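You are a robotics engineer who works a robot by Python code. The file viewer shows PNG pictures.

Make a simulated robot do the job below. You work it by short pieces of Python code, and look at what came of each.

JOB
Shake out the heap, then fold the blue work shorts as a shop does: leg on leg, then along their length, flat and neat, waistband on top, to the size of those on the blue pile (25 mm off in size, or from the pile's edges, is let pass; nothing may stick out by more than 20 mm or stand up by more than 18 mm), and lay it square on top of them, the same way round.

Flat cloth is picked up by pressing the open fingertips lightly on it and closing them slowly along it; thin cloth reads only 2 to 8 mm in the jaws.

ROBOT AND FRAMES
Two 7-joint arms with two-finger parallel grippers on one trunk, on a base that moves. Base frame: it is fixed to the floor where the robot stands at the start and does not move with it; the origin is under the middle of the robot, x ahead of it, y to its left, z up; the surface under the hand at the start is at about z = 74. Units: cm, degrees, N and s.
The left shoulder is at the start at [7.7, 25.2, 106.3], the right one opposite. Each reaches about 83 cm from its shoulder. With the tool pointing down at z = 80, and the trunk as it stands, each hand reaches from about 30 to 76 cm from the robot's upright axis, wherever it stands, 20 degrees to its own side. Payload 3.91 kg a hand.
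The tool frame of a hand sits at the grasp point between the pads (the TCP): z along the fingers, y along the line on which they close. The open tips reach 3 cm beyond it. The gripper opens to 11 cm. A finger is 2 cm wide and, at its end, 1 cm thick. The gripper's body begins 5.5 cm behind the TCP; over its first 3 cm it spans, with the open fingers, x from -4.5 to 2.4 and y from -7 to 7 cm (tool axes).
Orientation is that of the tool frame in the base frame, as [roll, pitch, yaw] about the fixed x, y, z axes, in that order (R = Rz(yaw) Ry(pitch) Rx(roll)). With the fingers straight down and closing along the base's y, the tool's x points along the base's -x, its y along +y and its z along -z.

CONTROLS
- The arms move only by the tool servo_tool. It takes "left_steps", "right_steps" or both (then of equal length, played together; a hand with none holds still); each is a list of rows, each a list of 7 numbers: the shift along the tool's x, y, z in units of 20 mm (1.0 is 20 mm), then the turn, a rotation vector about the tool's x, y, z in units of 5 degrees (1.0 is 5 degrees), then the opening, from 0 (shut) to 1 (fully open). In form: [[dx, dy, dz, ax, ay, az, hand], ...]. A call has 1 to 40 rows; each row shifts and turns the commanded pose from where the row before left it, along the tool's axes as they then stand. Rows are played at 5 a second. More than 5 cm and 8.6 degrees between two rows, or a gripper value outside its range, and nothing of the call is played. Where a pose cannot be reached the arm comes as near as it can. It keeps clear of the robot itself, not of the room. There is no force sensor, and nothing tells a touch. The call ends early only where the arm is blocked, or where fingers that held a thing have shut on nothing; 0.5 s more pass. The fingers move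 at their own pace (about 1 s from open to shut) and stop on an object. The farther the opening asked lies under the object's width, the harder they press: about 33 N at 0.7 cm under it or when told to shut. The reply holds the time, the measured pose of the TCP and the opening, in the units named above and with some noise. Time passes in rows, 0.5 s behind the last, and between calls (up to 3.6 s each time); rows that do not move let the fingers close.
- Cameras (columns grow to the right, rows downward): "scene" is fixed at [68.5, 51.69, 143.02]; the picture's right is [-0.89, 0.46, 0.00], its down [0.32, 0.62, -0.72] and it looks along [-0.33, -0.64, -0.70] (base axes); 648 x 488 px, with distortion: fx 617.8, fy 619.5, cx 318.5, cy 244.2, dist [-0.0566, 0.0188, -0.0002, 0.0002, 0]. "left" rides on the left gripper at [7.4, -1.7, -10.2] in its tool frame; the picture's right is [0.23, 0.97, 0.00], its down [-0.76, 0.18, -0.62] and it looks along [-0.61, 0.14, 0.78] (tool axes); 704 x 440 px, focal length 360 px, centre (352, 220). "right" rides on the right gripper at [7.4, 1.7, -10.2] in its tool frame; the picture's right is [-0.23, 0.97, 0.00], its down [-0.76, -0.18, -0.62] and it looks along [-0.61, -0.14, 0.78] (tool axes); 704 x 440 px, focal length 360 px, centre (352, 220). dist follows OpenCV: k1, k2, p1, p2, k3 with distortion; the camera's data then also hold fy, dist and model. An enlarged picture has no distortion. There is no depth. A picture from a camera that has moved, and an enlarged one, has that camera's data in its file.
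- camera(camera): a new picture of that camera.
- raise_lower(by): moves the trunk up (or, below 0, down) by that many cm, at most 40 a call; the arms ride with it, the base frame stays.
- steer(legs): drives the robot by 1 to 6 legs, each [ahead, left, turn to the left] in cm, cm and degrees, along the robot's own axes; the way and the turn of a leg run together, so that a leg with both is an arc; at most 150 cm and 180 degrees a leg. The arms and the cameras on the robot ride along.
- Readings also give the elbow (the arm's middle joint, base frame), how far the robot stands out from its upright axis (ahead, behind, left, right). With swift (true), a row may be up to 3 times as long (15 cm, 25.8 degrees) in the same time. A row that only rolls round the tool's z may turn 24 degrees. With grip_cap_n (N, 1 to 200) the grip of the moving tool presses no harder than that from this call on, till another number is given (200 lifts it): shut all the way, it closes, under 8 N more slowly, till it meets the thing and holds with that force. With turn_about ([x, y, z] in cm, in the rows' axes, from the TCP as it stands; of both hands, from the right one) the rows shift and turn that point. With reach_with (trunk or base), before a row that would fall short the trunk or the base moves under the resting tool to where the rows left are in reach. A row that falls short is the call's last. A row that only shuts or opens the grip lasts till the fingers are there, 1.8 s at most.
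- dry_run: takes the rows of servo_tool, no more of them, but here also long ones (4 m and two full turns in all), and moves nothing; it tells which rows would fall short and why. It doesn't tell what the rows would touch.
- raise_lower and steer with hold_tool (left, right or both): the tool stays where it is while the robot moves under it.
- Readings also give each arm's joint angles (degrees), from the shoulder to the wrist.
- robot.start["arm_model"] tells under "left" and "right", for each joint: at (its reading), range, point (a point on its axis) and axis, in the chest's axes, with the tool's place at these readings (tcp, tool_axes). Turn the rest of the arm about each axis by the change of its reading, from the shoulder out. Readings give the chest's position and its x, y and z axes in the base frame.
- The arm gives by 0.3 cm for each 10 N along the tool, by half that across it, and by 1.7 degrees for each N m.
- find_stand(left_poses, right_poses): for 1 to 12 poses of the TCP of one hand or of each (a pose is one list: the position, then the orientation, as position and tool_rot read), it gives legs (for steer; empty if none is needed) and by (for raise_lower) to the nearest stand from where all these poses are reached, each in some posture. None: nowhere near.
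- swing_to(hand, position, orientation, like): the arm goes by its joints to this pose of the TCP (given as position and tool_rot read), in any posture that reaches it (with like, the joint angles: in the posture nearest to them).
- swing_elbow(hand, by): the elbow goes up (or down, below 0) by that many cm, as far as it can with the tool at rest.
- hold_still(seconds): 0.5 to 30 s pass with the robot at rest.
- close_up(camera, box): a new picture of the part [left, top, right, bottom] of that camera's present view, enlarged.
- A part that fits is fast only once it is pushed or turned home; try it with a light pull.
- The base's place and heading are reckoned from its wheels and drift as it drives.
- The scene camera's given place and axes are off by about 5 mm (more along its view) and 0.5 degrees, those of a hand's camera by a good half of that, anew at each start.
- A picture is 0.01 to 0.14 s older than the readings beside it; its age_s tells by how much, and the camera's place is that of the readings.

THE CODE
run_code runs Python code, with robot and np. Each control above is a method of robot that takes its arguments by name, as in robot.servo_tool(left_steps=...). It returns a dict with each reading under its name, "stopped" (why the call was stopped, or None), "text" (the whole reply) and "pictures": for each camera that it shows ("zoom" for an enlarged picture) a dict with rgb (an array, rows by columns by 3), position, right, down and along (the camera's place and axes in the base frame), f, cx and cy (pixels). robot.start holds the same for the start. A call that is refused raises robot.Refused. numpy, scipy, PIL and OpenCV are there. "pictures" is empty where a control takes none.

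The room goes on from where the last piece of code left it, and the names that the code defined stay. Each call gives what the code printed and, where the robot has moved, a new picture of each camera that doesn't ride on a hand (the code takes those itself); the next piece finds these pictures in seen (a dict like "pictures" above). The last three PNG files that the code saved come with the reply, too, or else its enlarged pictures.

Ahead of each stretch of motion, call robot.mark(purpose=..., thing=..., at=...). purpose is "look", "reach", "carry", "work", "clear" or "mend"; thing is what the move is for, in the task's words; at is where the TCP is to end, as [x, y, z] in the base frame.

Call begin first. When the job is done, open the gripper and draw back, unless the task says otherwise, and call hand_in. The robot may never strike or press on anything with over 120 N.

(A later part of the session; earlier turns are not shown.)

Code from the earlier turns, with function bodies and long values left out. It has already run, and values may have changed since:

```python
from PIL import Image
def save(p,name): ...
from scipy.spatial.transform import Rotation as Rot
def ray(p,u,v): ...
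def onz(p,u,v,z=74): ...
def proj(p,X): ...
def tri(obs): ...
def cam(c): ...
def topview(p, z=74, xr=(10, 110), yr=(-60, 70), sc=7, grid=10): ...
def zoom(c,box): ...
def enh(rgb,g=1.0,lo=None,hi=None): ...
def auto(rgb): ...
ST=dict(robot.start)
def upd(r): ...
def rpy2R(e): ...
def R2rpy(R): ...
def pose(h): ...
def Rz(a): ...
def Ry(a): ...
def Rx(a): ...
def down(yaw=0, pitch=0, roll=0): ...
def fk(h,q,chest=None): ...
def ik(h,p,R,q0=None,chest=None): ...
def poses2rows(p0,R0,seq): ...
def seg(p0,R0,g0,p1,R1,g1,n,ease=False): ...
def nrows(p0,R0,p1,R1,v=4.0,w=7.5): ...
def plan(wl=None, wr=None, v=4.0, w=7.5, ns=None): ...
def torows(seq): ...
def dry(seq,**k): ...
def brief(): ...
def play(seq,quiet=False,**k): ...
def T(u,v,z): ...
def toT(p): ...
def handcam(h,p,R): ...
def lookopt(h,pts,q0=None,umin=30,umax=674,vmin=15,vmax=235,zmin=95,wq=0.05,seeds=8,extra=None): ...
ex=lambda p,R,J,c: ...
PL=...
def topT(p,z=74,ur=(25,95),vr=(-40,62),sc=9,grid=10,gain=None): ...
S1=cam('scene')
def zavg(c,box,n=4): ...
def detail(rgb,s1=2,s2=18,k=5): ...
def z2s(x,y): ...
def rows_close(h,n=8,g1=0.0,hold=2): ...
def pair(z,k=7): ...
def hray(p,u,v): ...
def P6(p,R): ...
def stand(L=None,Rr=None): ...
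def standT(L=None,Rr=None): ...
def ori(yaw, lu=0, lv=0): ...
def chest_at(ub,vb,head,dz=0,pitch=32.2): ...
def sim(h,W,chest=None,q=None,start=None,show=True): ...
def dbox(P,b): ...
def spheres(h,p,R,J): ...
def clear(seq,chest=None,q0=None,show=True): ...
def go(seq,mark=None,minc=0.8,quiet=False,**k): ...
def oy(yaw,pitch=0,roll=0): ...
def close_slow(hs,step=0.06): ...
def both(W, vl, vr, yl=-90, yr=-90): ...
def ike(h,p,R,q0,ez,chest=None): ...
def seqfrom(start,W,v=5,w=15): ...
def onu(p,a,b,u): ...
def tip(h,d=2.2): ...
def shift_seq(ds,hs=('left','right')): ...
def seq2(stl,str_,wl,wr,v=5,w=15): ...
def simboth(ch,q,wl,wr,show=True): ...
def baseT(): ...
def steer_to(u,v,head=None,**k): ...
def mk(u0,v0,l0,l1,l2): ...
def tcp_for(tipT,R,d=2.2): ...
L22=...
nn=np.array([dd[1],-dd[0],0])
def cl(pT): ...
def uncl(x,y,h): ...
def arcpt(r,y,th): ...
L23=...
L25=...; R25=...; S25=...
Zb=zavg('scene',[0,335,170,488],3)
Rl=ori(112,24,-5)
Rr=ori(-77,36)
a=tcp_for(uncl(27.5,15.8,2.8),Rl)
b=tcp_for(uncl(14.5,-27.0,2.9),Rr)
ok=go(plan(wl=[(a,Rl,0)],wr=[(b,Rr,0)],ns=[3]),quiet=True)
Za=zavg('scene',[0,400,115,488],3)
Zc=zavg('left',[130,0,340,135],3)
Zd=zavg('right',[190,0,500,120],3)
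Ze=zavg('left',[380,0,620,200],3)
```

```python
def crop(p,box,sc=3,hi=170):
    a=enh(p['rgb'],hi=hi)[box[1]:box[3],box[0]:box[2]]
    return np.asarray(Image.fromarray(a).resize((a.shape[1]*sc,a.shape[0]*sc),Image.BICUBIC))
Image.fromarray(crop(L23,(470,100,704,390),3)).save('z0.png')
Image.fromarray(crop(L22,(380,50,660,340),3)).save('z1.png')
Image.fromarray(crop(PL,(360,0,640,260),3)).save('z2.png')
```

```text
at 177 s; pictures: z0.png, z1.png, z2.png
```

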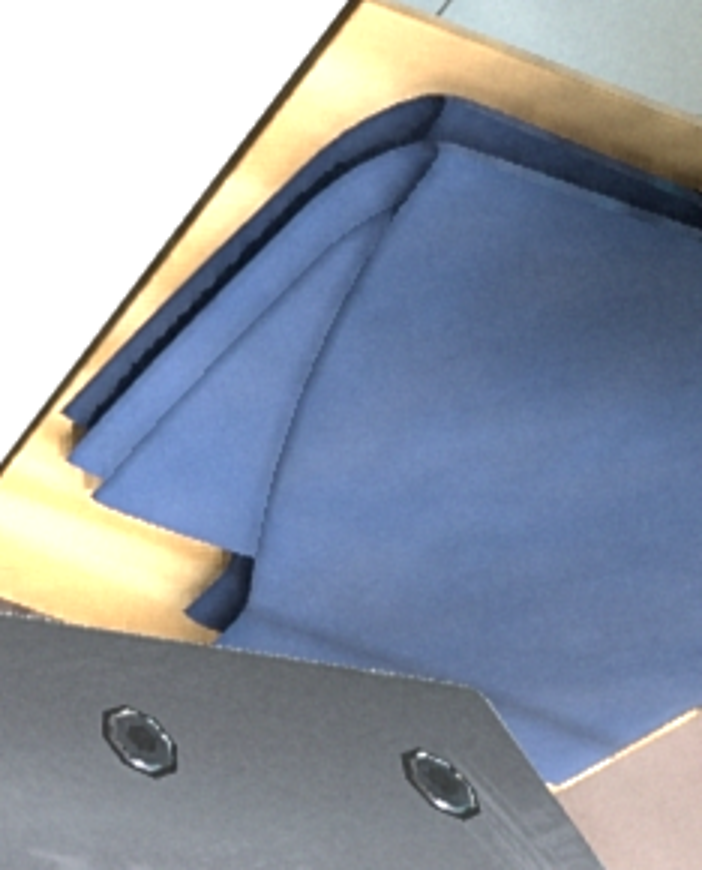

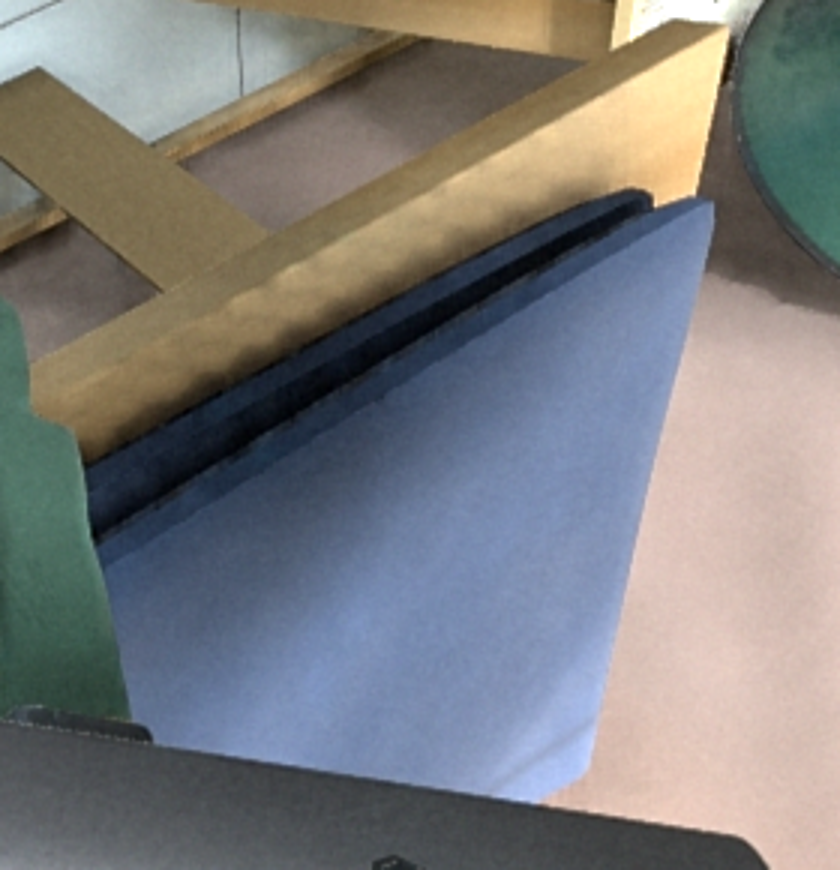

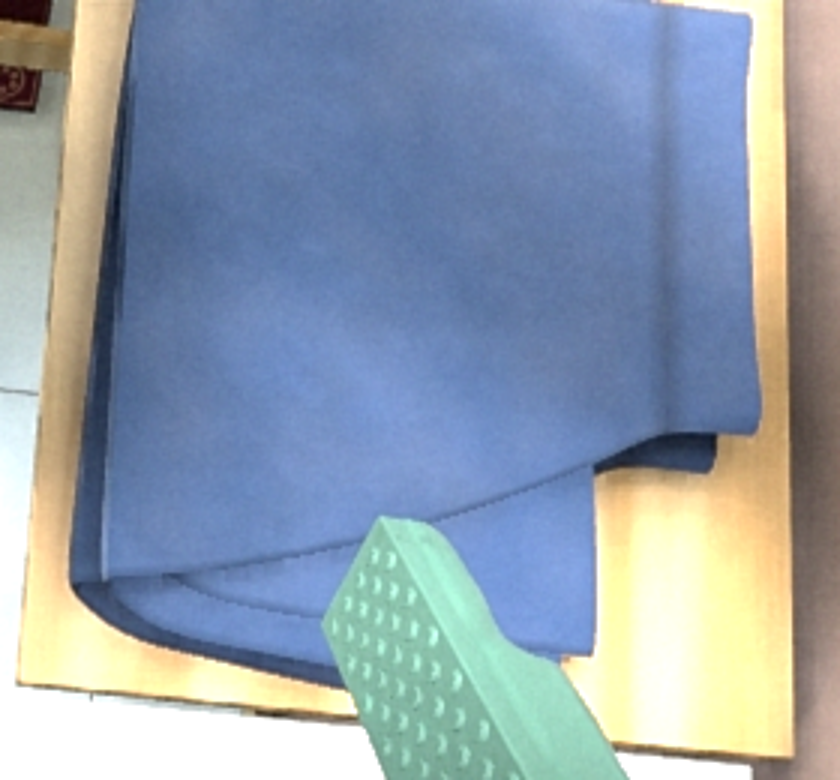

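```python
a=lambda x,y:(L23,470+x/3,100+y/3); b=lambda x,y:(L22,380+x/3,50+y/3); c=lambda x,y:(PL,360+x/3,y/3)
PP={}
for n,obs in dict(foldfar=[a(437,143),c(104,578),(S1,601.7,435.5)],hemtop=[a(93,496),c(594,654)],waistlow=[a(185,612),c(712,471)],waistnear=[b(590,772),c(751,14)],lowfold=[a(444,95),c(72,583),(S1,593.5,436)],stand=[a(362,0),c(18,684),(S1,560,449)]).items():
    X,e=tri(obs); PP[n]=toT(X); print(n,toT(X),np.round(e,2))
for z in (76.5,77,77.5,78):
    print(z,'nearfold',toT(onz(*b(712,205),z)),'waistnear',toT(onz(*b(590,772),z)),toT(onz(*c(751,14),z)),'waistfar',toT(onz(*c(758,432),z)),'edge L23',toT(onz(*a(555,787),z)),toT(onz(*a(700,708),z)))
print('stand near corner',toT(onz(*b(728,25),74)),'stand left',toT(onz(*c(793,757),74)))
```

```text
foldfar [28.88 29.81 76.26] [0.17 0.26 0.39]
hemtop [29.99 49.95 75.31] [0.03 0.03]
waistlow [21.03 56.46 73.61] [0.01 0.01]
waistnear [ 1.21 56.29 76.55] [0.02 0.02]
lowfold [28.74 28.86 74.61] [0.3  0.36 0.64]
stand [32.97 27.09 74.12] [0.29 0.42 0.69]
76.5 nearfold [ 0.53 30.62 76.5 ] waistnear [ 1.08 56.44 76.5 ] [ 1.19 56.33 76.5 ] waistfar [20.31 56.23 76.5 ] edge L23 [ 1.84 56.53 76.5 ] [ 1.57 48.71 76.5 ]
77 nearfold [ 1.47 30.08 77.  ] waistnear [ 2.01 55.1  77.  ] [ 1.65 55.92 77.  ] waistfar [20.54 55.81 77.  ] edge L23 [ 2.51 56.03 77.  ] [ 2.23 48.31 77.  ]
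77.5 nearfold [ 2.41 29.53 77.5 ] waistnear [ 2.93 53.76 77.5 ] [ 2.11 55.5  77.5 ] waistfar [20.76 55.4  77.5 ] edge L23 [ 3.17 55.53 77.5 ] [ 2.9  47.91 77.5 ]
78 nearfold [ 3.36 28.98 78.  ] waistnear [ 3.86 52.41 78.  ] [ 2.57 55.08 78.  ] waistfar [20.99 54.98 78.  ] edge L23 [ 3.84 55.03 78.  ] [ 3.57 47.52 78.  ]
stand near corner [-3.15 27.27 74.  ] stand left [33.32 59.52 74.  ]
at 177 s; pictures: none, as the robot has not moved
```

```python
DA=np.degrees(np.arctan2(nn[1],nn[0])); print(DA)
def about(axisT,deg): return Rot.from_rotvec(T(*axisT)/np.linalg.norm(axisT)*np.radians(deg)).as_matrix()
q={h:np.array(ST[h+'_joint angles']) for h in('left','right')}
u0,v0,h0=baseT(); ch=chest_at(u0,v0,h0)
wl=[(T(66,18,94),ori(60,12)),(T(66,18,90),ori(4,22))]
wr=[(T(52,-12,97),ori(-90,5)),(T(37,-12,97),ori(-120,-8))]
q=simboth(ch,q,wl,wr)
ch=chest_at(8.5,0,-9)
pr=fk('right',q['right'],ch)[:2]; print('right parked at',toT(pr[0]),toT(fk('right',q['right'],ch)[2][3]))
R0=oy(DA,28)
wl=[(T(76,12,78),oy(0,35)),(T(85,12,78),oy(0,38)),(T(78,0,86),R0),(T(*uncl(10.3,-27,2.9)),R0),(T(*uncl(10.3,-14,18)),about(nn,20)@R0),(T(*uncl(10.3,-1,26)),R0),(T(*uncl(10.3,15,17)),about(nn,-25)@R0),(T(*uncl(10.3,24,5)),about(nn,-40)@R0)]
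sim('left',wl,ch,q['left'],fk('left',q['left'],ch)[:2])
o,q2=clear(seq2(fk('left',q['left'],ch)[:2],pr,wl,[pr]*len(wl)),ch,q)
```

```text
14.190726718787953
l [66. 18. 94.] q [133.  35. -96.  81.  89. -84. 112.] err 0.0 elb [ 41.  40. 111.] wr [ 62.  18. 113.]
l [66. 18. 90.] q [ 131.   38. -101.   91.   78.  -73.   66.] err 0.0 elb [ 40.  42. 110.] wr [ 59.  18. 108.]
r [ 52. -12.  97.] q [127.  26. -80.  96. -89. 100. -25.] err 0.0 elb [ 35. -38. 109.] wr [ 50. -12. 116.]
r [ 37. -12.  97.] q [129.  33. -80. 120. -70. 100.  24.] err 0.0 elb [ 33. -42. 110.] wr [ 40. -12. 116.]
rows 8 {'r:shelf': (4.0, 1)} {'l': [131.0, 38.0, -101.0, 91.0, 78.0, -73.0, 66.0], 'r': [128.0, 33.0, -79.0, 120.0, -70.0, 101.0, 25.0]}
right parked at [ 44.34 -16.37  97.  ] [ 38.86 -45.72 109.93]
l [76. 12. 78.] q [ 119.   37. -107.   94.   49.  -61.   82.] err 0.0 elb [ 51.  37. 104.] wr [65. 12. 94.]
l [85. 12. 78.] q [ 117.   29. -105.   69.   55.  -51.   69.] err 0.0 elb [ 52.  32. 103.] wr [73. 12. 93.]
l [78. -0. 86.] q [ 124.   14. -100.   70.   67.  -77.   84.] err 0.0 elb [ 54.  24. 107.] wr [ 69.  -2. 103.]
l [ 74. -13.  77.] q [ 114.   -9. -103.   47.   63.  -73.   88.] err 0.0 elb [ 51.  11. 101.] wr [ 66. -15.  94.]
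l [71. -0. 92.] q [ 133.    8. -102.   76.   74. -100.   83.] err 0.0 elb [ 53.  21. 112.] wr [ 64.  -8. 108.]
l [ 68.  12. 100.] q [139.  41. -93. 107.  77. -94.  88.] err 0.0 elb [ 49.  39. 114.] wr [ 59.  10. 117.]
l [64. 28. 91.] q [127.  83. -95. 126.  71. -58.  79.] err 0.0 elb [ 32.  55. 107.] wr [ 53.  33. 107.]
l [62. 37. 79.] q [ 116.   95. -110.  115.   88.  -19.   48.] err 0.0 elb [ 25.  57. 105.] wr [50. 45. 92.]
rows 28 {'l:lwall': (-3.3, 27), 'l:fwall': (4.8, 4), 'l:table': (4.6, 27), 'r:shelf': (0.1, 0), 'arms': (3.0, 14)} {'l': [115.0, 95.0, -110.0, 115.0, 88.0, -19.0, 48.0], 'r': [128.0, 33.0, -79.0, 120.0, -70.0, 101.0, 25.0]}
at 177 s; pictures: none, as the robot has not moved
```

```python
Rs=ori(95,42,0)
wl=[(T(72,14,84),Rs,0.0)]
if go(plan(wl=wl,v=3.5),('mend','turned-in strip along the top side seam',T(83,14,78))):
    L27=cam('left'); S27=cam('scene')
    Image.fromarray(np.hstack([auto(L27['rgb']),topT(L27,z=76,ur=(62,89.5),vr=(-2,42),sc=16,grid=5,gain=1)[:440]])).save('hands.png')
    Image.fromarray(pair(zavg('left',[60,0,400,230],3))).save('z0.png')
```

```text
rows 6 {} {'l': [120.0, 32.0, -100.0, 86.0, 48.0, -61.0, 170.0]}
left [67.81, 27.86, 84.01] [-138.2, -3.5, -74.7] open 0.0 q [121.1, 31.3, -102.3, 85.3, 48.4, -60.5, 171.1] elbow [33.3, 45.81, 105.0]
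right [69.51, -0.32, 93.96] [164.2, 8.9, 130.1] open 5.31 q [125.0, 14.5, -83.9, 62.2, -102.9, 83.8, -78.0] elbow [43.1, -24.21, 108.21]
t 178.9 chest [5.71, 3.01, 107.33] base [-0.17, 2.36, 5.6] stopped None
at 179 s; pictures: scene, hands.png, z0.png
```

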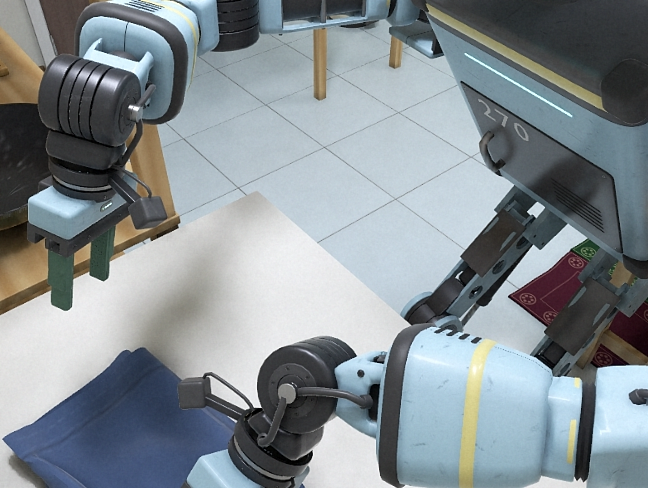

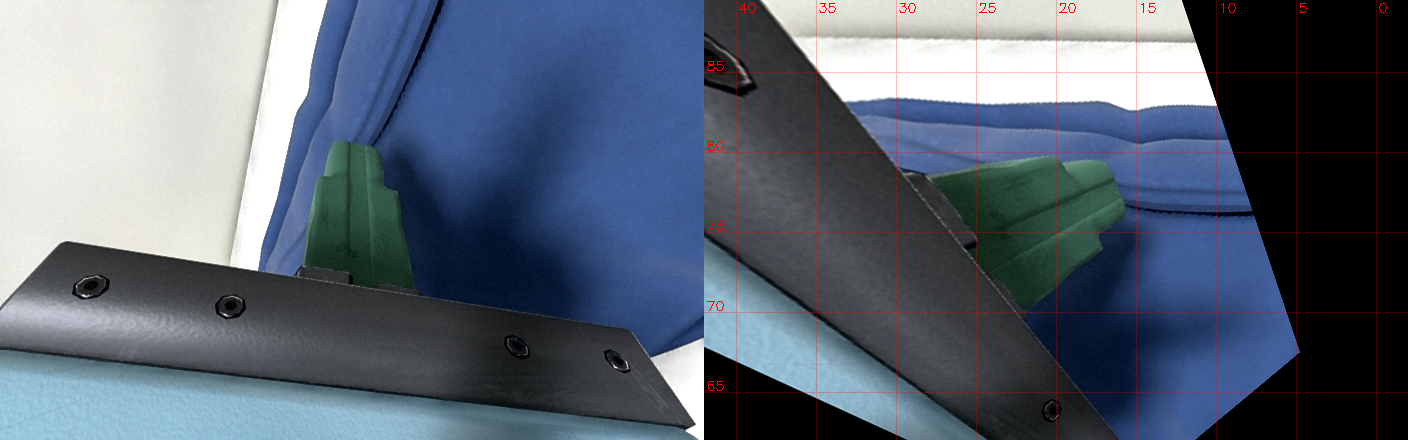

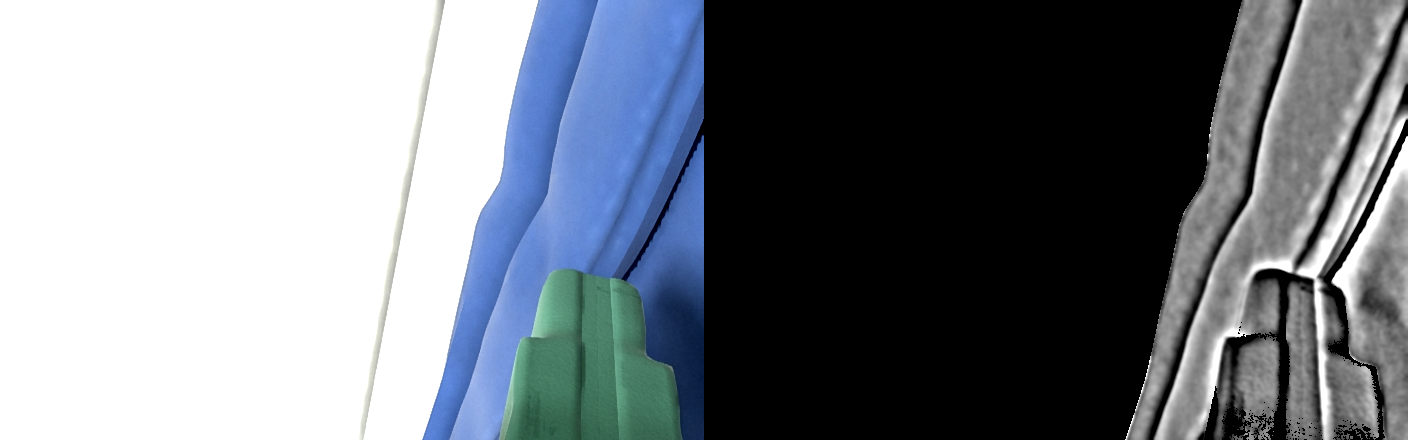

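```python
Rs=ori(80,52,0); op=3.5
def fromQ(Q,R,op): return T(*Q)-2.85*R[:,2]-(op/2+0.75)*R[:,1]
g=op/11
wl=[(fromQ((73,12.5,77.5),Rs,op),Rs,g),(fromQ((74.6,12.5,74.9),Rs,op),Rs,g),(fromQ((78.5,12.5,74.9),Rs,op),Rs,g)]
print(toT(Rs[:,1]),toT(wl[-1][0]))
if go(plan(wl=wl,v=1.5,ns=[3,2,3]),('mend','turned-in strip along the top side seam',fromQ((83.8,12.5,76.6),Rs,op)),minc=-0.3):
    L28=cam('left'); Image.fromarray(auto(L28['rgb'])).save('hands.png')
```

```text
[-0.61  0.17 -0.78] [77.77 12.07 78.59]
rows 9 {'l:table': (2.9, 5)} {'l': [114.0, 22.0, -106.0, 67.0, 34.0, -48.0, 164.0]}
left [73.85, 27.25, 78.6] [-128.4, 7.8, -84.6] open 3.5 q [102.8, 22.8, -84.4, 67.4, 25.2, -54.2, 151.1] elbow [34.0, 41.21, 95.81]
right [69.5, -0.31, 93.99] [164.2, 8.9, 130.1] open 5.31 q [125.2, 14.5, -83.8, 62.3, -102.8, 83.9, -78.0] elbow [43.21, -24.2, 108.11]
t 181.2 chest [5.75, 2.97, 107.18] base [-0.17, 2.35, 5.6] stopped None
at 181 s; pictures: scene, hands.png
```

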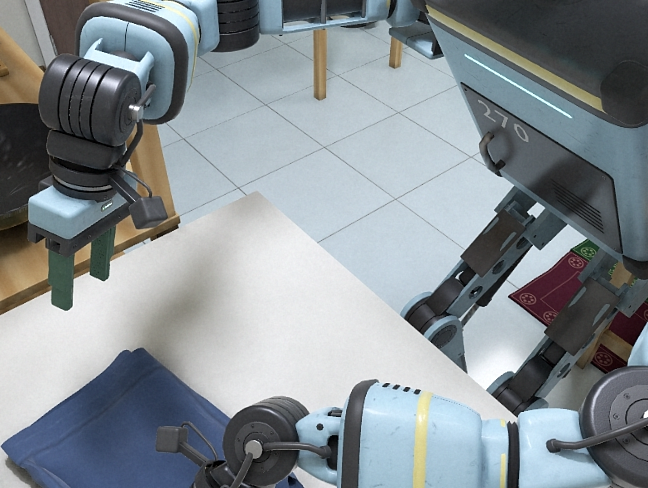

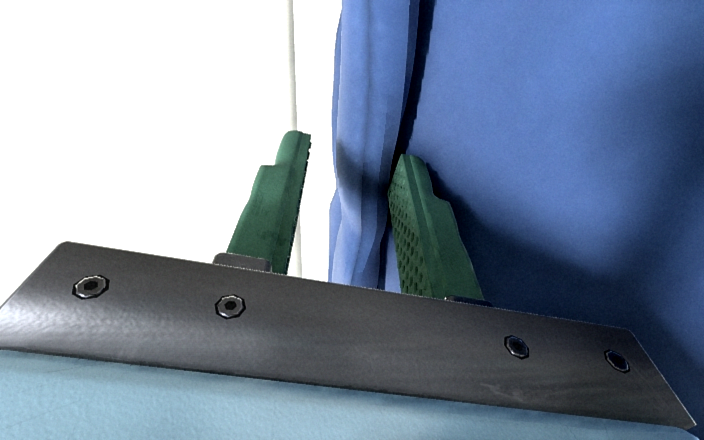

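```python
S28=cam('scene')
Zc=zavg('left',[270,0,470,290],3); Image.fromarray(np.hstack([auto(Zc['rgb']),auto(zavg('scene',[0,335,310,488],3)['rgb'])[24:464]])).save('z0.png')
for k in ((343,10),(337,90),(334,160),(340,230),(418,10),(405,110),(393,175),(386,250),(335,50),(330,230)):
    print(k,[toT(onz(L28,*k,z))[:2].round(1).tolist() for z in (74.6,75.5,76.5)])
```

```text
(343, 10) [[84.0, 7.2], [82.8, 6.9], [81.5, 6.7]]
(337, 90) [[84.2, 10.6], [83.0, 10.1], [81.7, 9.6]]
(334, 160) [[84.3, 14.6], [83.1, 13.7], [81.7, 12.8]]
(340, 230) [[83.5, 19.1], [82.3, 17.9], [81.0, 16.5]]
(418, 10) [[79.7, 6.5], [78.9, 6.3], [78.0, 6.2]]
(405, 110) [[79.6, 10.0], [78.8, 9.6], [77.9, 9.1]]
(393, 175) [[79.7, 13.2], [78.9, 12.4], [78.0, 11.6]]
(386, 250) [[79.4, 17.7], [78.6, 16.6], [77.7, 15.3]]
(335, 50) [[84.5, 8.9], [83.3, 8.5], [81.9, 8.1]]
(330, 230) [[84.5, 19.9], [83.3, 18.6], [81.9, 17.1]]
at 181 s; pictures: z0.png
```

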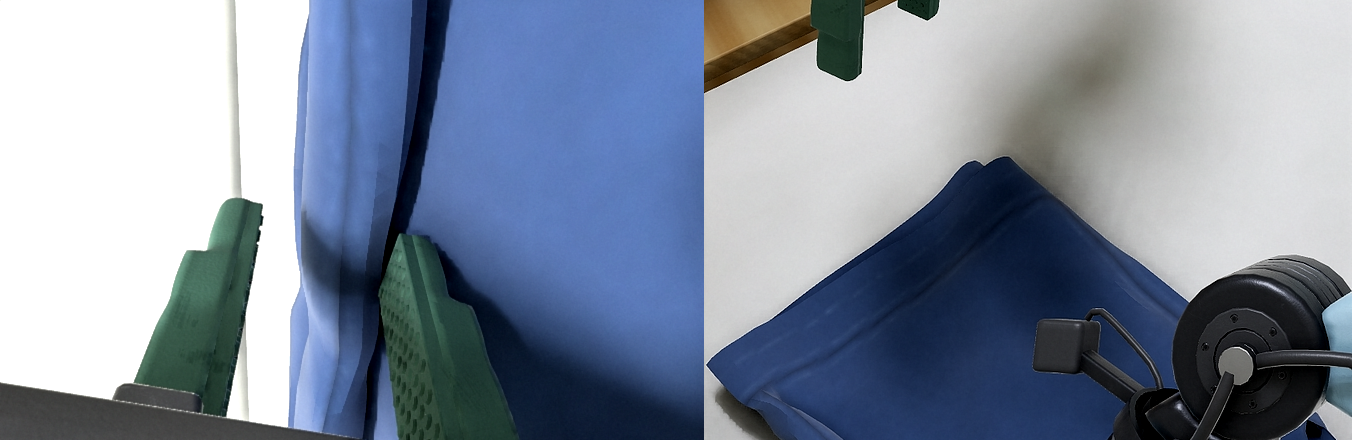

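```python
wl=[(fromQ((81,12.5,75.3),Rs,op),Rs,g),(fromQ((84,12.5,75.9),Rs,op),Rs,g),(fromQ((84.2,12.5,80),Rs,op),Rs,g),(fromQ((77,12.5,86),ori(70,40),op),ori(70,40),g)]
if go(plan(wl=wl,v=2.5,ns=[3,3,2,0]),minc=-0.3):
    L29=cam('left'); S29=cam('scene')
    Image.fromarray(np.hstack([auto(L29['rgb']),topT(L29,z=75,ur=(62,89.5),vr=(-2,42),sc=16,grid=5,gain=1)[:440]])).save('hands.png')
```

```text
rows 12 {'l:table': (3.0, 0)} {'l': [116.0, 23.0, -82.0, 68.0, 50.0, -69.0, 126.0]}
left [73.16, 26.65, 89.69] [-141.8, 13.1, -94.4] open 3.53 q [116.1, 22.7, -82.2, 68.2, 50.2, -68.5, 125.9] elbow [35.6, 41.39, 103.11]
right [69.51, -0.32, 93.98] [164.2, 8.9, 130.1] open 5.31 q [125.2, 14.5, -83.8, 62.3, -102.8, 83.9, -78.0] elbow [43.21, -24.2, 108.11]
t 184.2 chest [5.76, 2.96, 107.2] base [-0.17, 2.35, 5.6] stopped None
at 184 s; pictures: scene, hands.png
```

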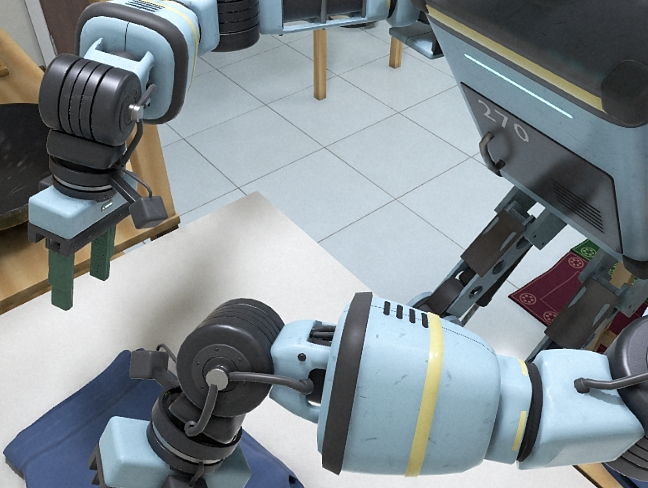

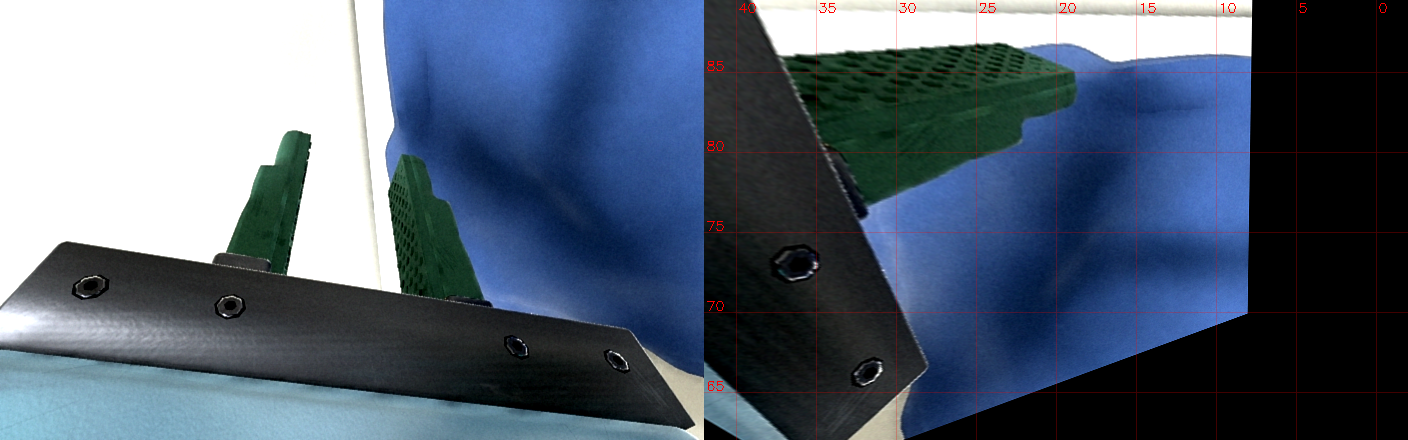

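```python
wl=[(T(64,14,101),ori(8,-2,3),0.8)]
if go(plan(wl=wl,v=4,w=8.4),('clear','side seam of the shorts',wl[-1][0])):
    L30=cam('left'); S30=cam('scene')
    Image.fromarray(auto(L30['rgb'])).save('hands.png')
    Image.fromarray(topT(L30,z=75,ur=(52,90),vr=(-22,42),sc=18,grid=5,gain=1)).save('z0.png')
```

```text
rows 9 {} {'l': [130.0, 22.0, -78.0, 64.0, 90.0, -110.0, 56.0]}
left [59.99, 26.42, 100.96] [177.4, -1.8, -160.6] open 8.81 q [131.8, 22.5, -82.5, 63.8, 93.3, -107.2, 56.0] elbow [35.19, 41.18, 112.31]
right [69.53, -0.3, 93.92] [164.2, 8.9, 130.1] open 5.31 q [124.3, 14.4, -83.6, 62.2, -103.4, 83.7, -78.1] elbow [43.1, -24.1, 108.21]
t 186.7 chest [5.7, 2.99, 107.62] base [-0.17, 2.36, 5.6] stopped None
at 187 s; pictures: scene, hands.png, z0.png
```

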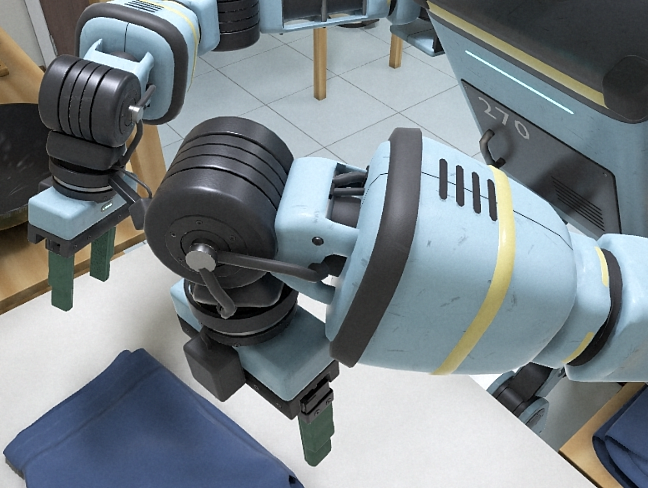

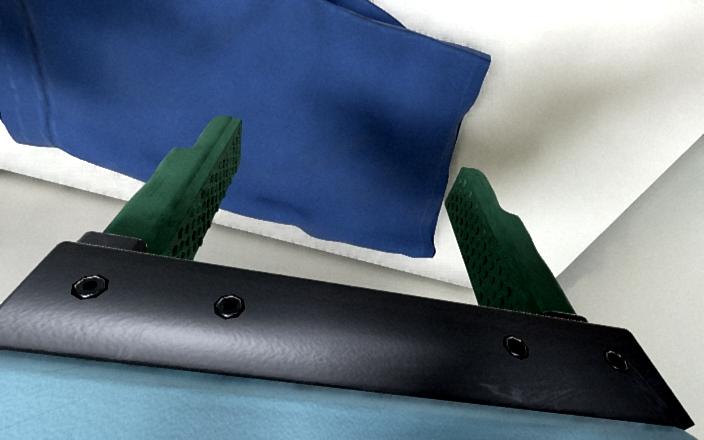

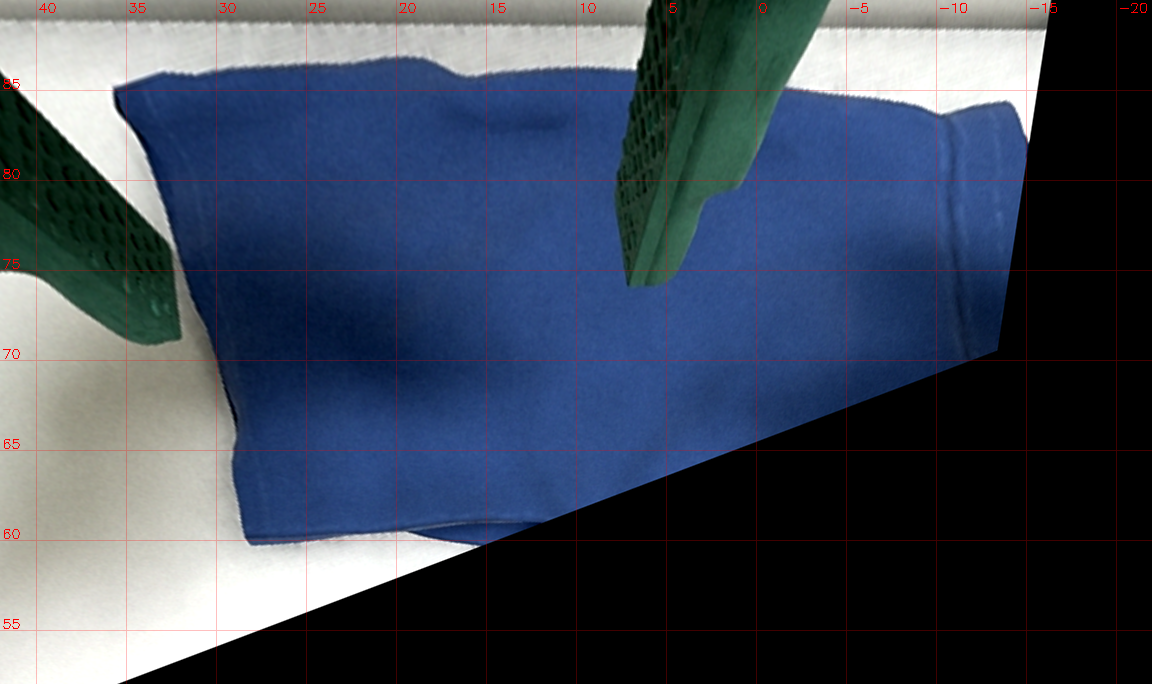

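```python
Rp=oy(DA,4); p0=np.array([68,6.5,77.35]); nT=np.array([nn[0],nn[1],0])
wl=[(T(*(p0+[0,0,3])),Rp,0.9),(T(*p0),Rp,0.9)]
if go(plan(wl=wl,v=4,ns=[0,3]),('mend','top half of the shorts: slide it back onto the bottom half',T(*p0)),quiet=True):
    print(toT(ST['left_position'])); Sa=cam('scene'); La=cam('left')
    p1=p0-2.0*nT
    if go(plan(wl=[(T(*p1),Rp,0.9)],ns=[5]),quiet=True):
        print(toT(ST['left_position'])); Sb=cam('scene'); Lb=cam('left')
        Image.fromarray(np.vstack([np.hstack([auto(La['rgb']),auto(Lb['rgb'])]),np.hstack([crop(Sa,(0,340,352,488),2),crop(Sb,(0,340,352,488),2)])])).save('hands.png')
```

```text
rows 9 {'arms': (5.0, 5)} {'l': [112.0, 9.0, -90.0, 49.0, 80.0, -80.0, 60.0]}
[67.95  6.61 77.49]
rows 5 {'arms': (5.5, 4)} {'l': [112.0, 12.0, -89.0, 57.0, 78.0, -82.0, 66.0]}
[66.24  6.05 77.47]
at 190 s; pictures: scene, hands.png
```

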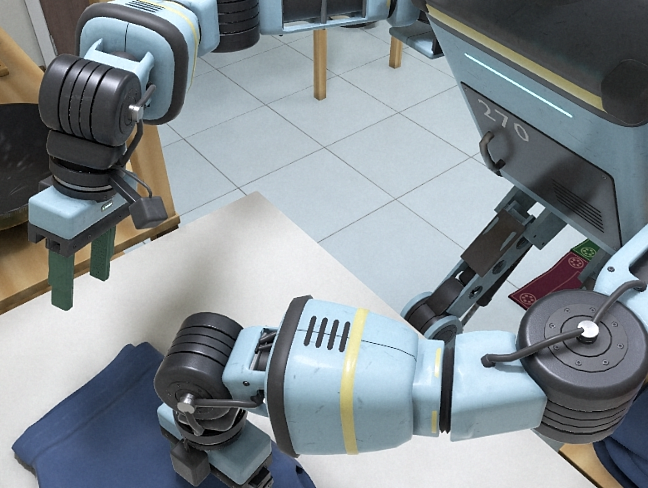

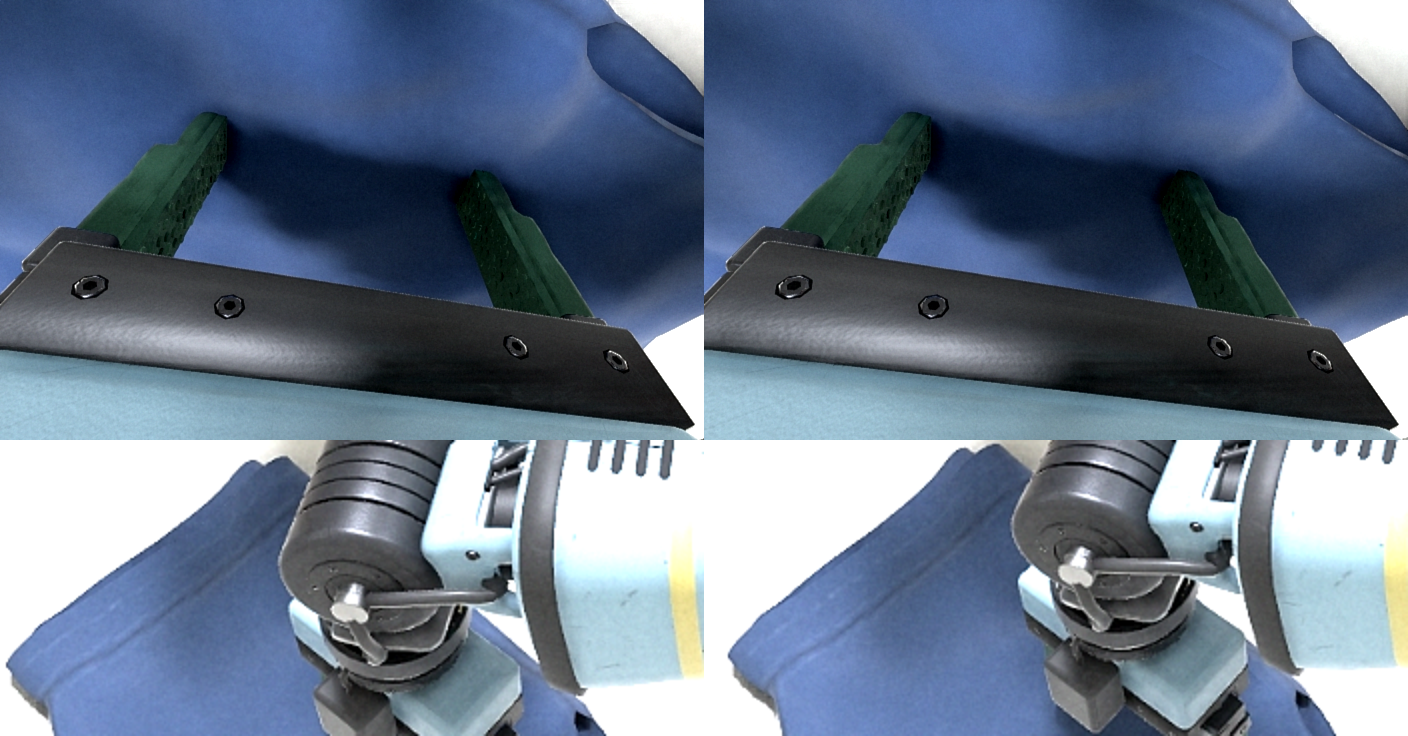

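```python
brief()
p=cam('scene'); save(p,'s.png')
```

```text
left [63.74, 19.02, 77.47] [179.9, 4.5, -154.2] open 9.9 q [112.6, 12.2, -90.5, 57.1, 79.2, -81.0, 66.1] elbow [37.11, 35.5, 100.61]
right [69.49, -0.31, 93.98] [164.2, 8.9, 130.1] open 5.31 q [124.9, 14.5, -83.4, 62.3, -103.2, 84.1, -78.1] elbow [43.21, -24.19, 108.0]
t 190.2 chest [5.72, 3.0, 107.27] base [-0.17, 2.35, 5.6] stopped None
at 190 s; pictures: s.png
```

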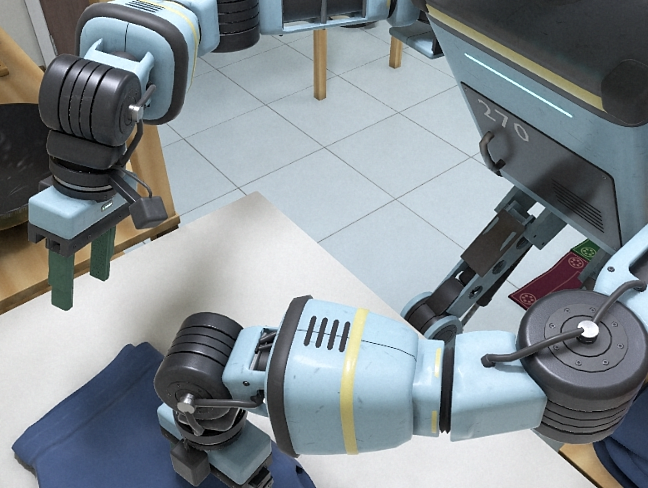

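```python
p0,R0=pose('left')
s=plan(wl=[(p0+[0,0,5],None,None),(T(62,14,101),ori(8,-2,3),0.5)],v=3.5)
print(len(s['left']))
ok=go(s,('clear','blue work shorts',T(62,14,101)))
pl=cam('left'); pr=cam('right'); ps=cam('scene')
save(auto(pl['rgb']),'l.png'); save(topT(pl,74.6,(48,92),(-25,42),sc=14,grid=5,gain=1),'tl.png'); save(auto(pr['rgb']),'r.png')
```

```text
8
rows 8 {'arms': (3.6, 1)} {'l': [132.0, 25.0, -82.0, 71.0, 94.0, -108.0, 61.0]}
left [58.05, 25.94, 100.84] [176.5, -2.0, -160.4] open 5.48 q [136.1, 24.9, -88.7, 70.2, 99.4, -104.8, 60.2] elbow [34.29, 42.41, 113.59]
right [69.53, -0.31, 93.98] [164.2, 8.9, 130.1] open 5.31 q [125.2, 14.5, -83.3, 62.3, -103.1, 84.2, -78.1] elbow [43.21, -24.19, 108.0]
t 192.4 chest [5.79, 2.97, 107.1] base [-0.17, 2.35, 5.6] stopped None
Traceback (most recent call last):
  File "code97", line 6, in <module>
    save(auto(pl['rgb']),'l.png'); save(topT(pl,74.6,(48,92),(-25,42),sc=14,grid=5,gain=1),'tl.png'); save(auto(pr['rgb']),'r.png')
    ~~~~^^^^^^^^^^^^^^^^^^^^^^^^^
  File "code1", line 5, in save
    Image.fromarray(np.asarray(p['rgb']).astype(np.uint8)).save(name)
                               ~^^^^^^^
IndexError: only integers, slices (`:`), ellipsis (`...`), numpy.newaxis (`None`) and integer or boolean arrays are valid indices
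at 192 s; pictures: scene
```

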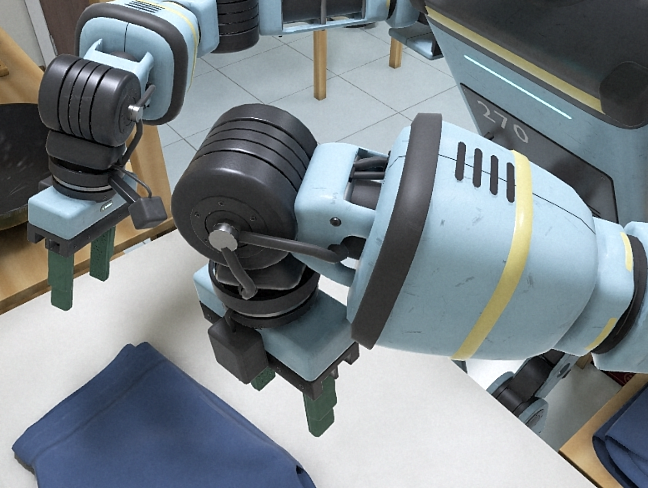

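```python
def sv(a,n): Image.fromarray(np.asarray(a).astype(np.uint8)).save(n)
sv(auto(np.asarray(pl['rgb'])),'l.png'); sv(topT(pl,74.6,(48,92),(-25,42),sc=14,grid=5,gain=1),'tl.png'); sv(auto(np.asarray(pr['rgb'])),'r.png')
```

```text
at 192 s; pictures: l.png, tl.png, r.png
```

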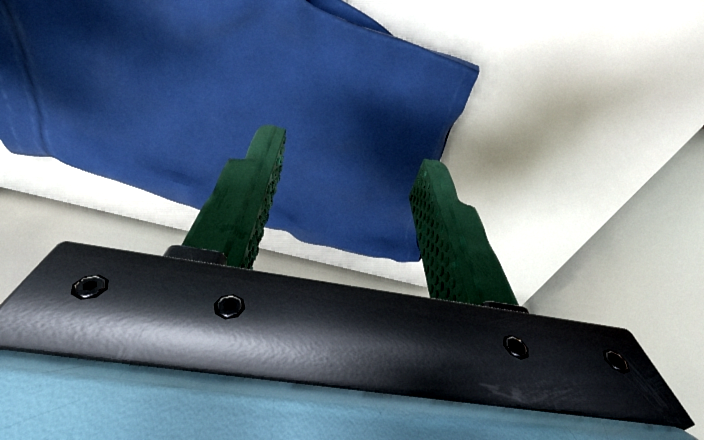

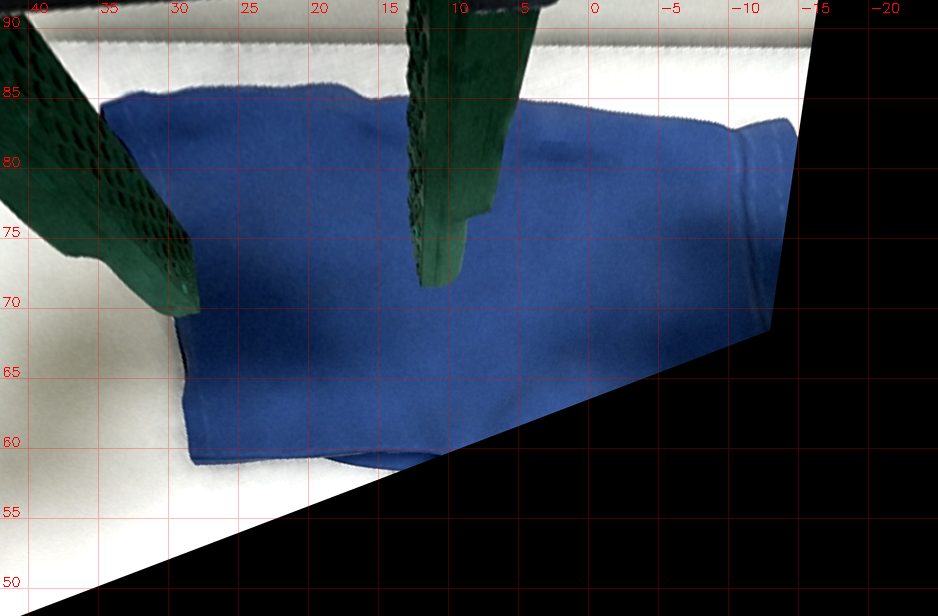

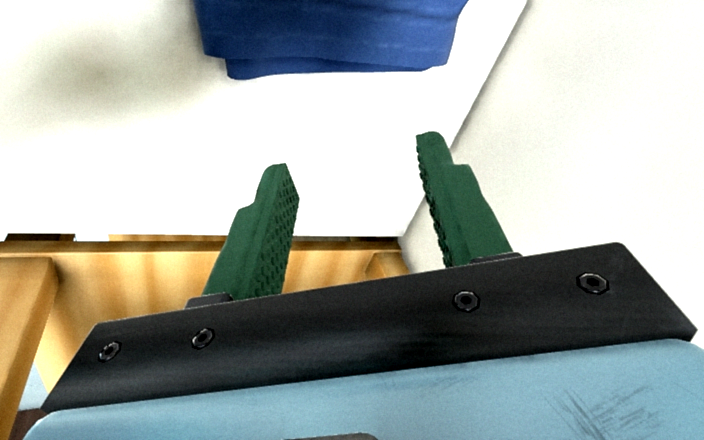

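```python
z1=zavg('right',[180,0,500,130]); sv(auto(np.asarray(z1['rgb'])),'z1.png')
sv(topT(ps,74.6,(50,92),(-25,20),sc=16,grid=5,gain=1),'ts.png')
z2=zavg('left',[280,0,520,160]); sv(auto(np.asarray(z2['rgb'])),'z2.png')
```

```text
at 192 s; pictures: z1.png, ts.png, z2.png
```

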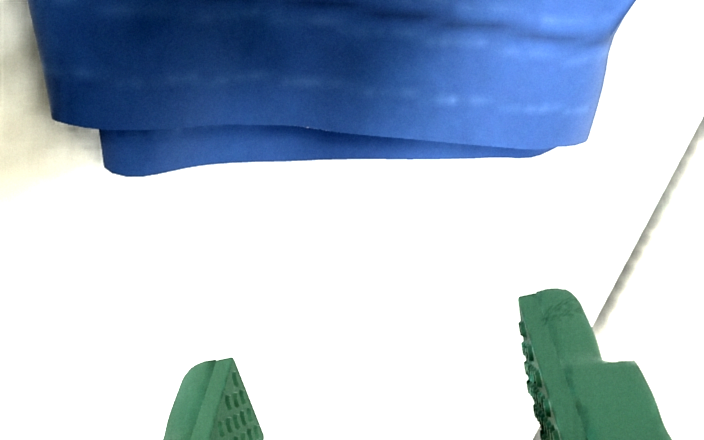

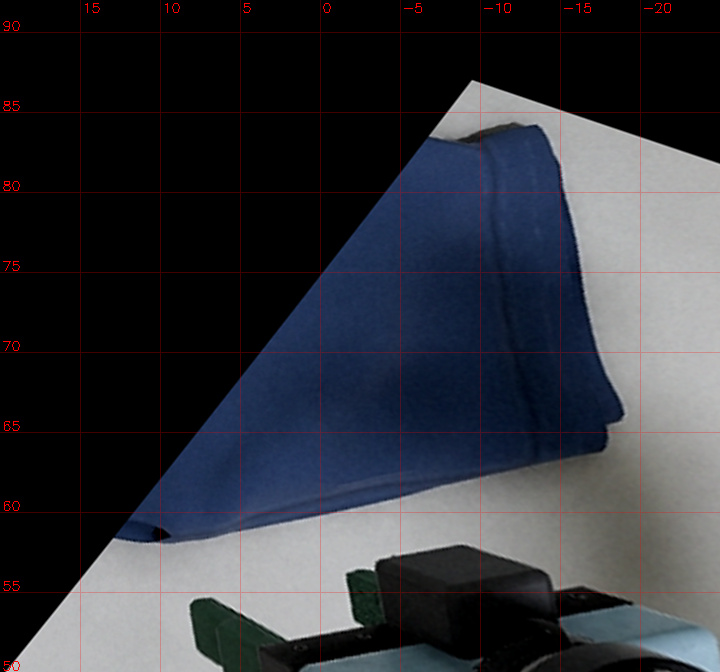

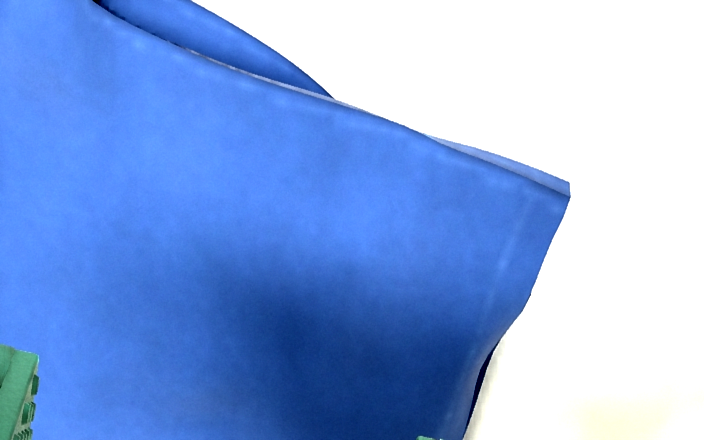

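```python
zs=zavg('scene',[0,320,220,488]); sv(auto(np.asarray(zs['rgb'])),'zs.png')
zr=zavg('right',[180,0,500,200]); sv(enh(np.asarray(zr['rgb'])),'zr.png')
print(np.asarray(zs['rgb']).shape,np.asarray(zr['rgb']).shape)
```

```text
(488, 648, 3) (440, 704, 3)
at 192 s; pictures: zs.png, zr.png
```

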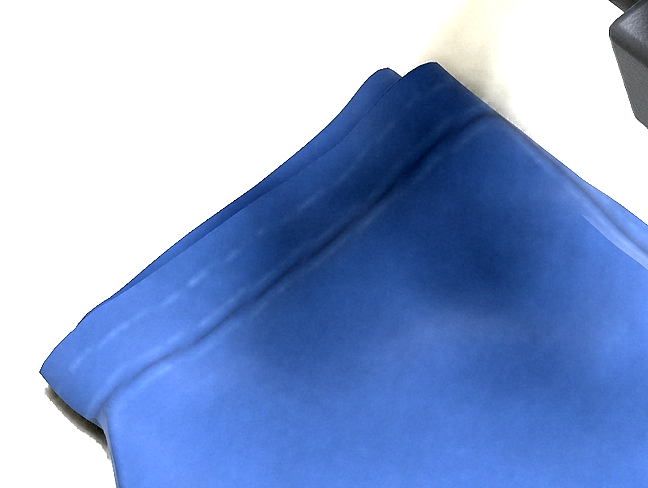

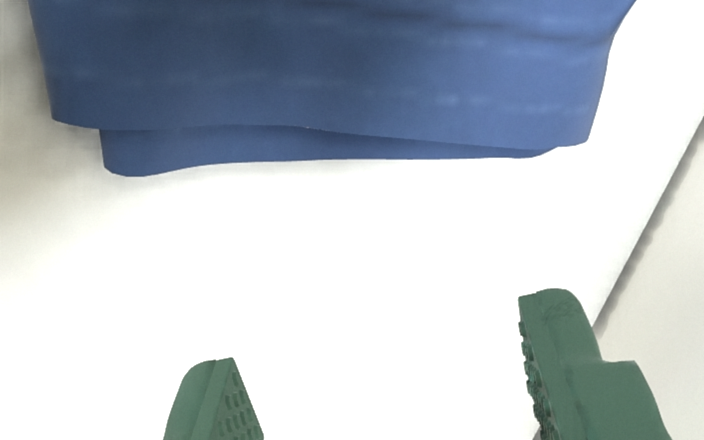

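```python
for nm,a,b in [('outer-layer centre',(436,63),(52,120)),('inner centre',(385,68),(122,176)),('outer corner',(40,372),(588,142)),('cross',(78,326),(556,148)),('notch',(402,76),(100,129))]:
    r=tri([(zs,*a),(zr,*b)])
    P=r[0] if isinstance(r,tuple) else r
    print(nm,r if isinstance(r,tuple) else '',toT(P),cl(toT(P)).round(1))
for nm,px in [('hem inner',(479,67)),('hem outer',(421,261)),('hem mid',(447,140)),('o1',(340,256)),('o2',(285,232)),('o3',(170,205)),('o4',(55,160)),('crotch',(310,2))]:
    P=toT(onz(pl,*px,74.7)); print(nm,P,cl(P).round(1))
```

```text
outer-layer centre (array([65.78, -2.92, 76.42]), [0.31306263185961736, 0.3130626318596123]) [ 63.91 -15.86  76.42] [ -0.4 -27.4   2. ]
inner centre (array([68.09, -3.85, 76.26]), [0.22446391156913906, 0.2244639115691117]) [ 65.98 -17.24  76.26] [  1.3 -29.2   1.9]
outer corner (array([85.06,  3.5 , 74.2 ]), [0.30265653569385087, 0.3026565356938755]) [ 84.07 -13.38  74.2 ] [ 19.8 -29.9  -0.2]
cross (array([83.07,  2.83, 75.3 ]), [0.3146710903057564, 0.31467109030572954]) [ 82.   -13.64  75.3 ] [ 17.7 -29.7   0.9]
notch (array([67.26, -2.65, 76.61]), [0.4806261254317564, 0.4806261254317541]) [ 65.41 -15.89  76.61] [  1.  -27.8   2.2]
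hem inner [58.88 28.16 74.7 ] [ 5.5 16.5  0.3]
hem outer [84.35 35.17 74.7 ] [31.9 17.1  0.3]
hem mid [66.77 29.13 74.7 ] [13.4 15.5  0.3]
o1 [86.95 23.79 74.7 ] [31.7  5.4  0.3]
o2 [85.13 15.56 74.7 ] [27.9 -2.1  0.3]
o3 [85.32  1.63 74.7 ] [ 24.6 -15.7   0.3]
o4 [ 83.06 -10.08  74.7 ] [ 19.6 -26.5   0.3]
crotch [59.5  10.98 74.7 ] [ 1.9 -0.3  0.3]
at 192 s; pictures: none, as the robot has not moved
```

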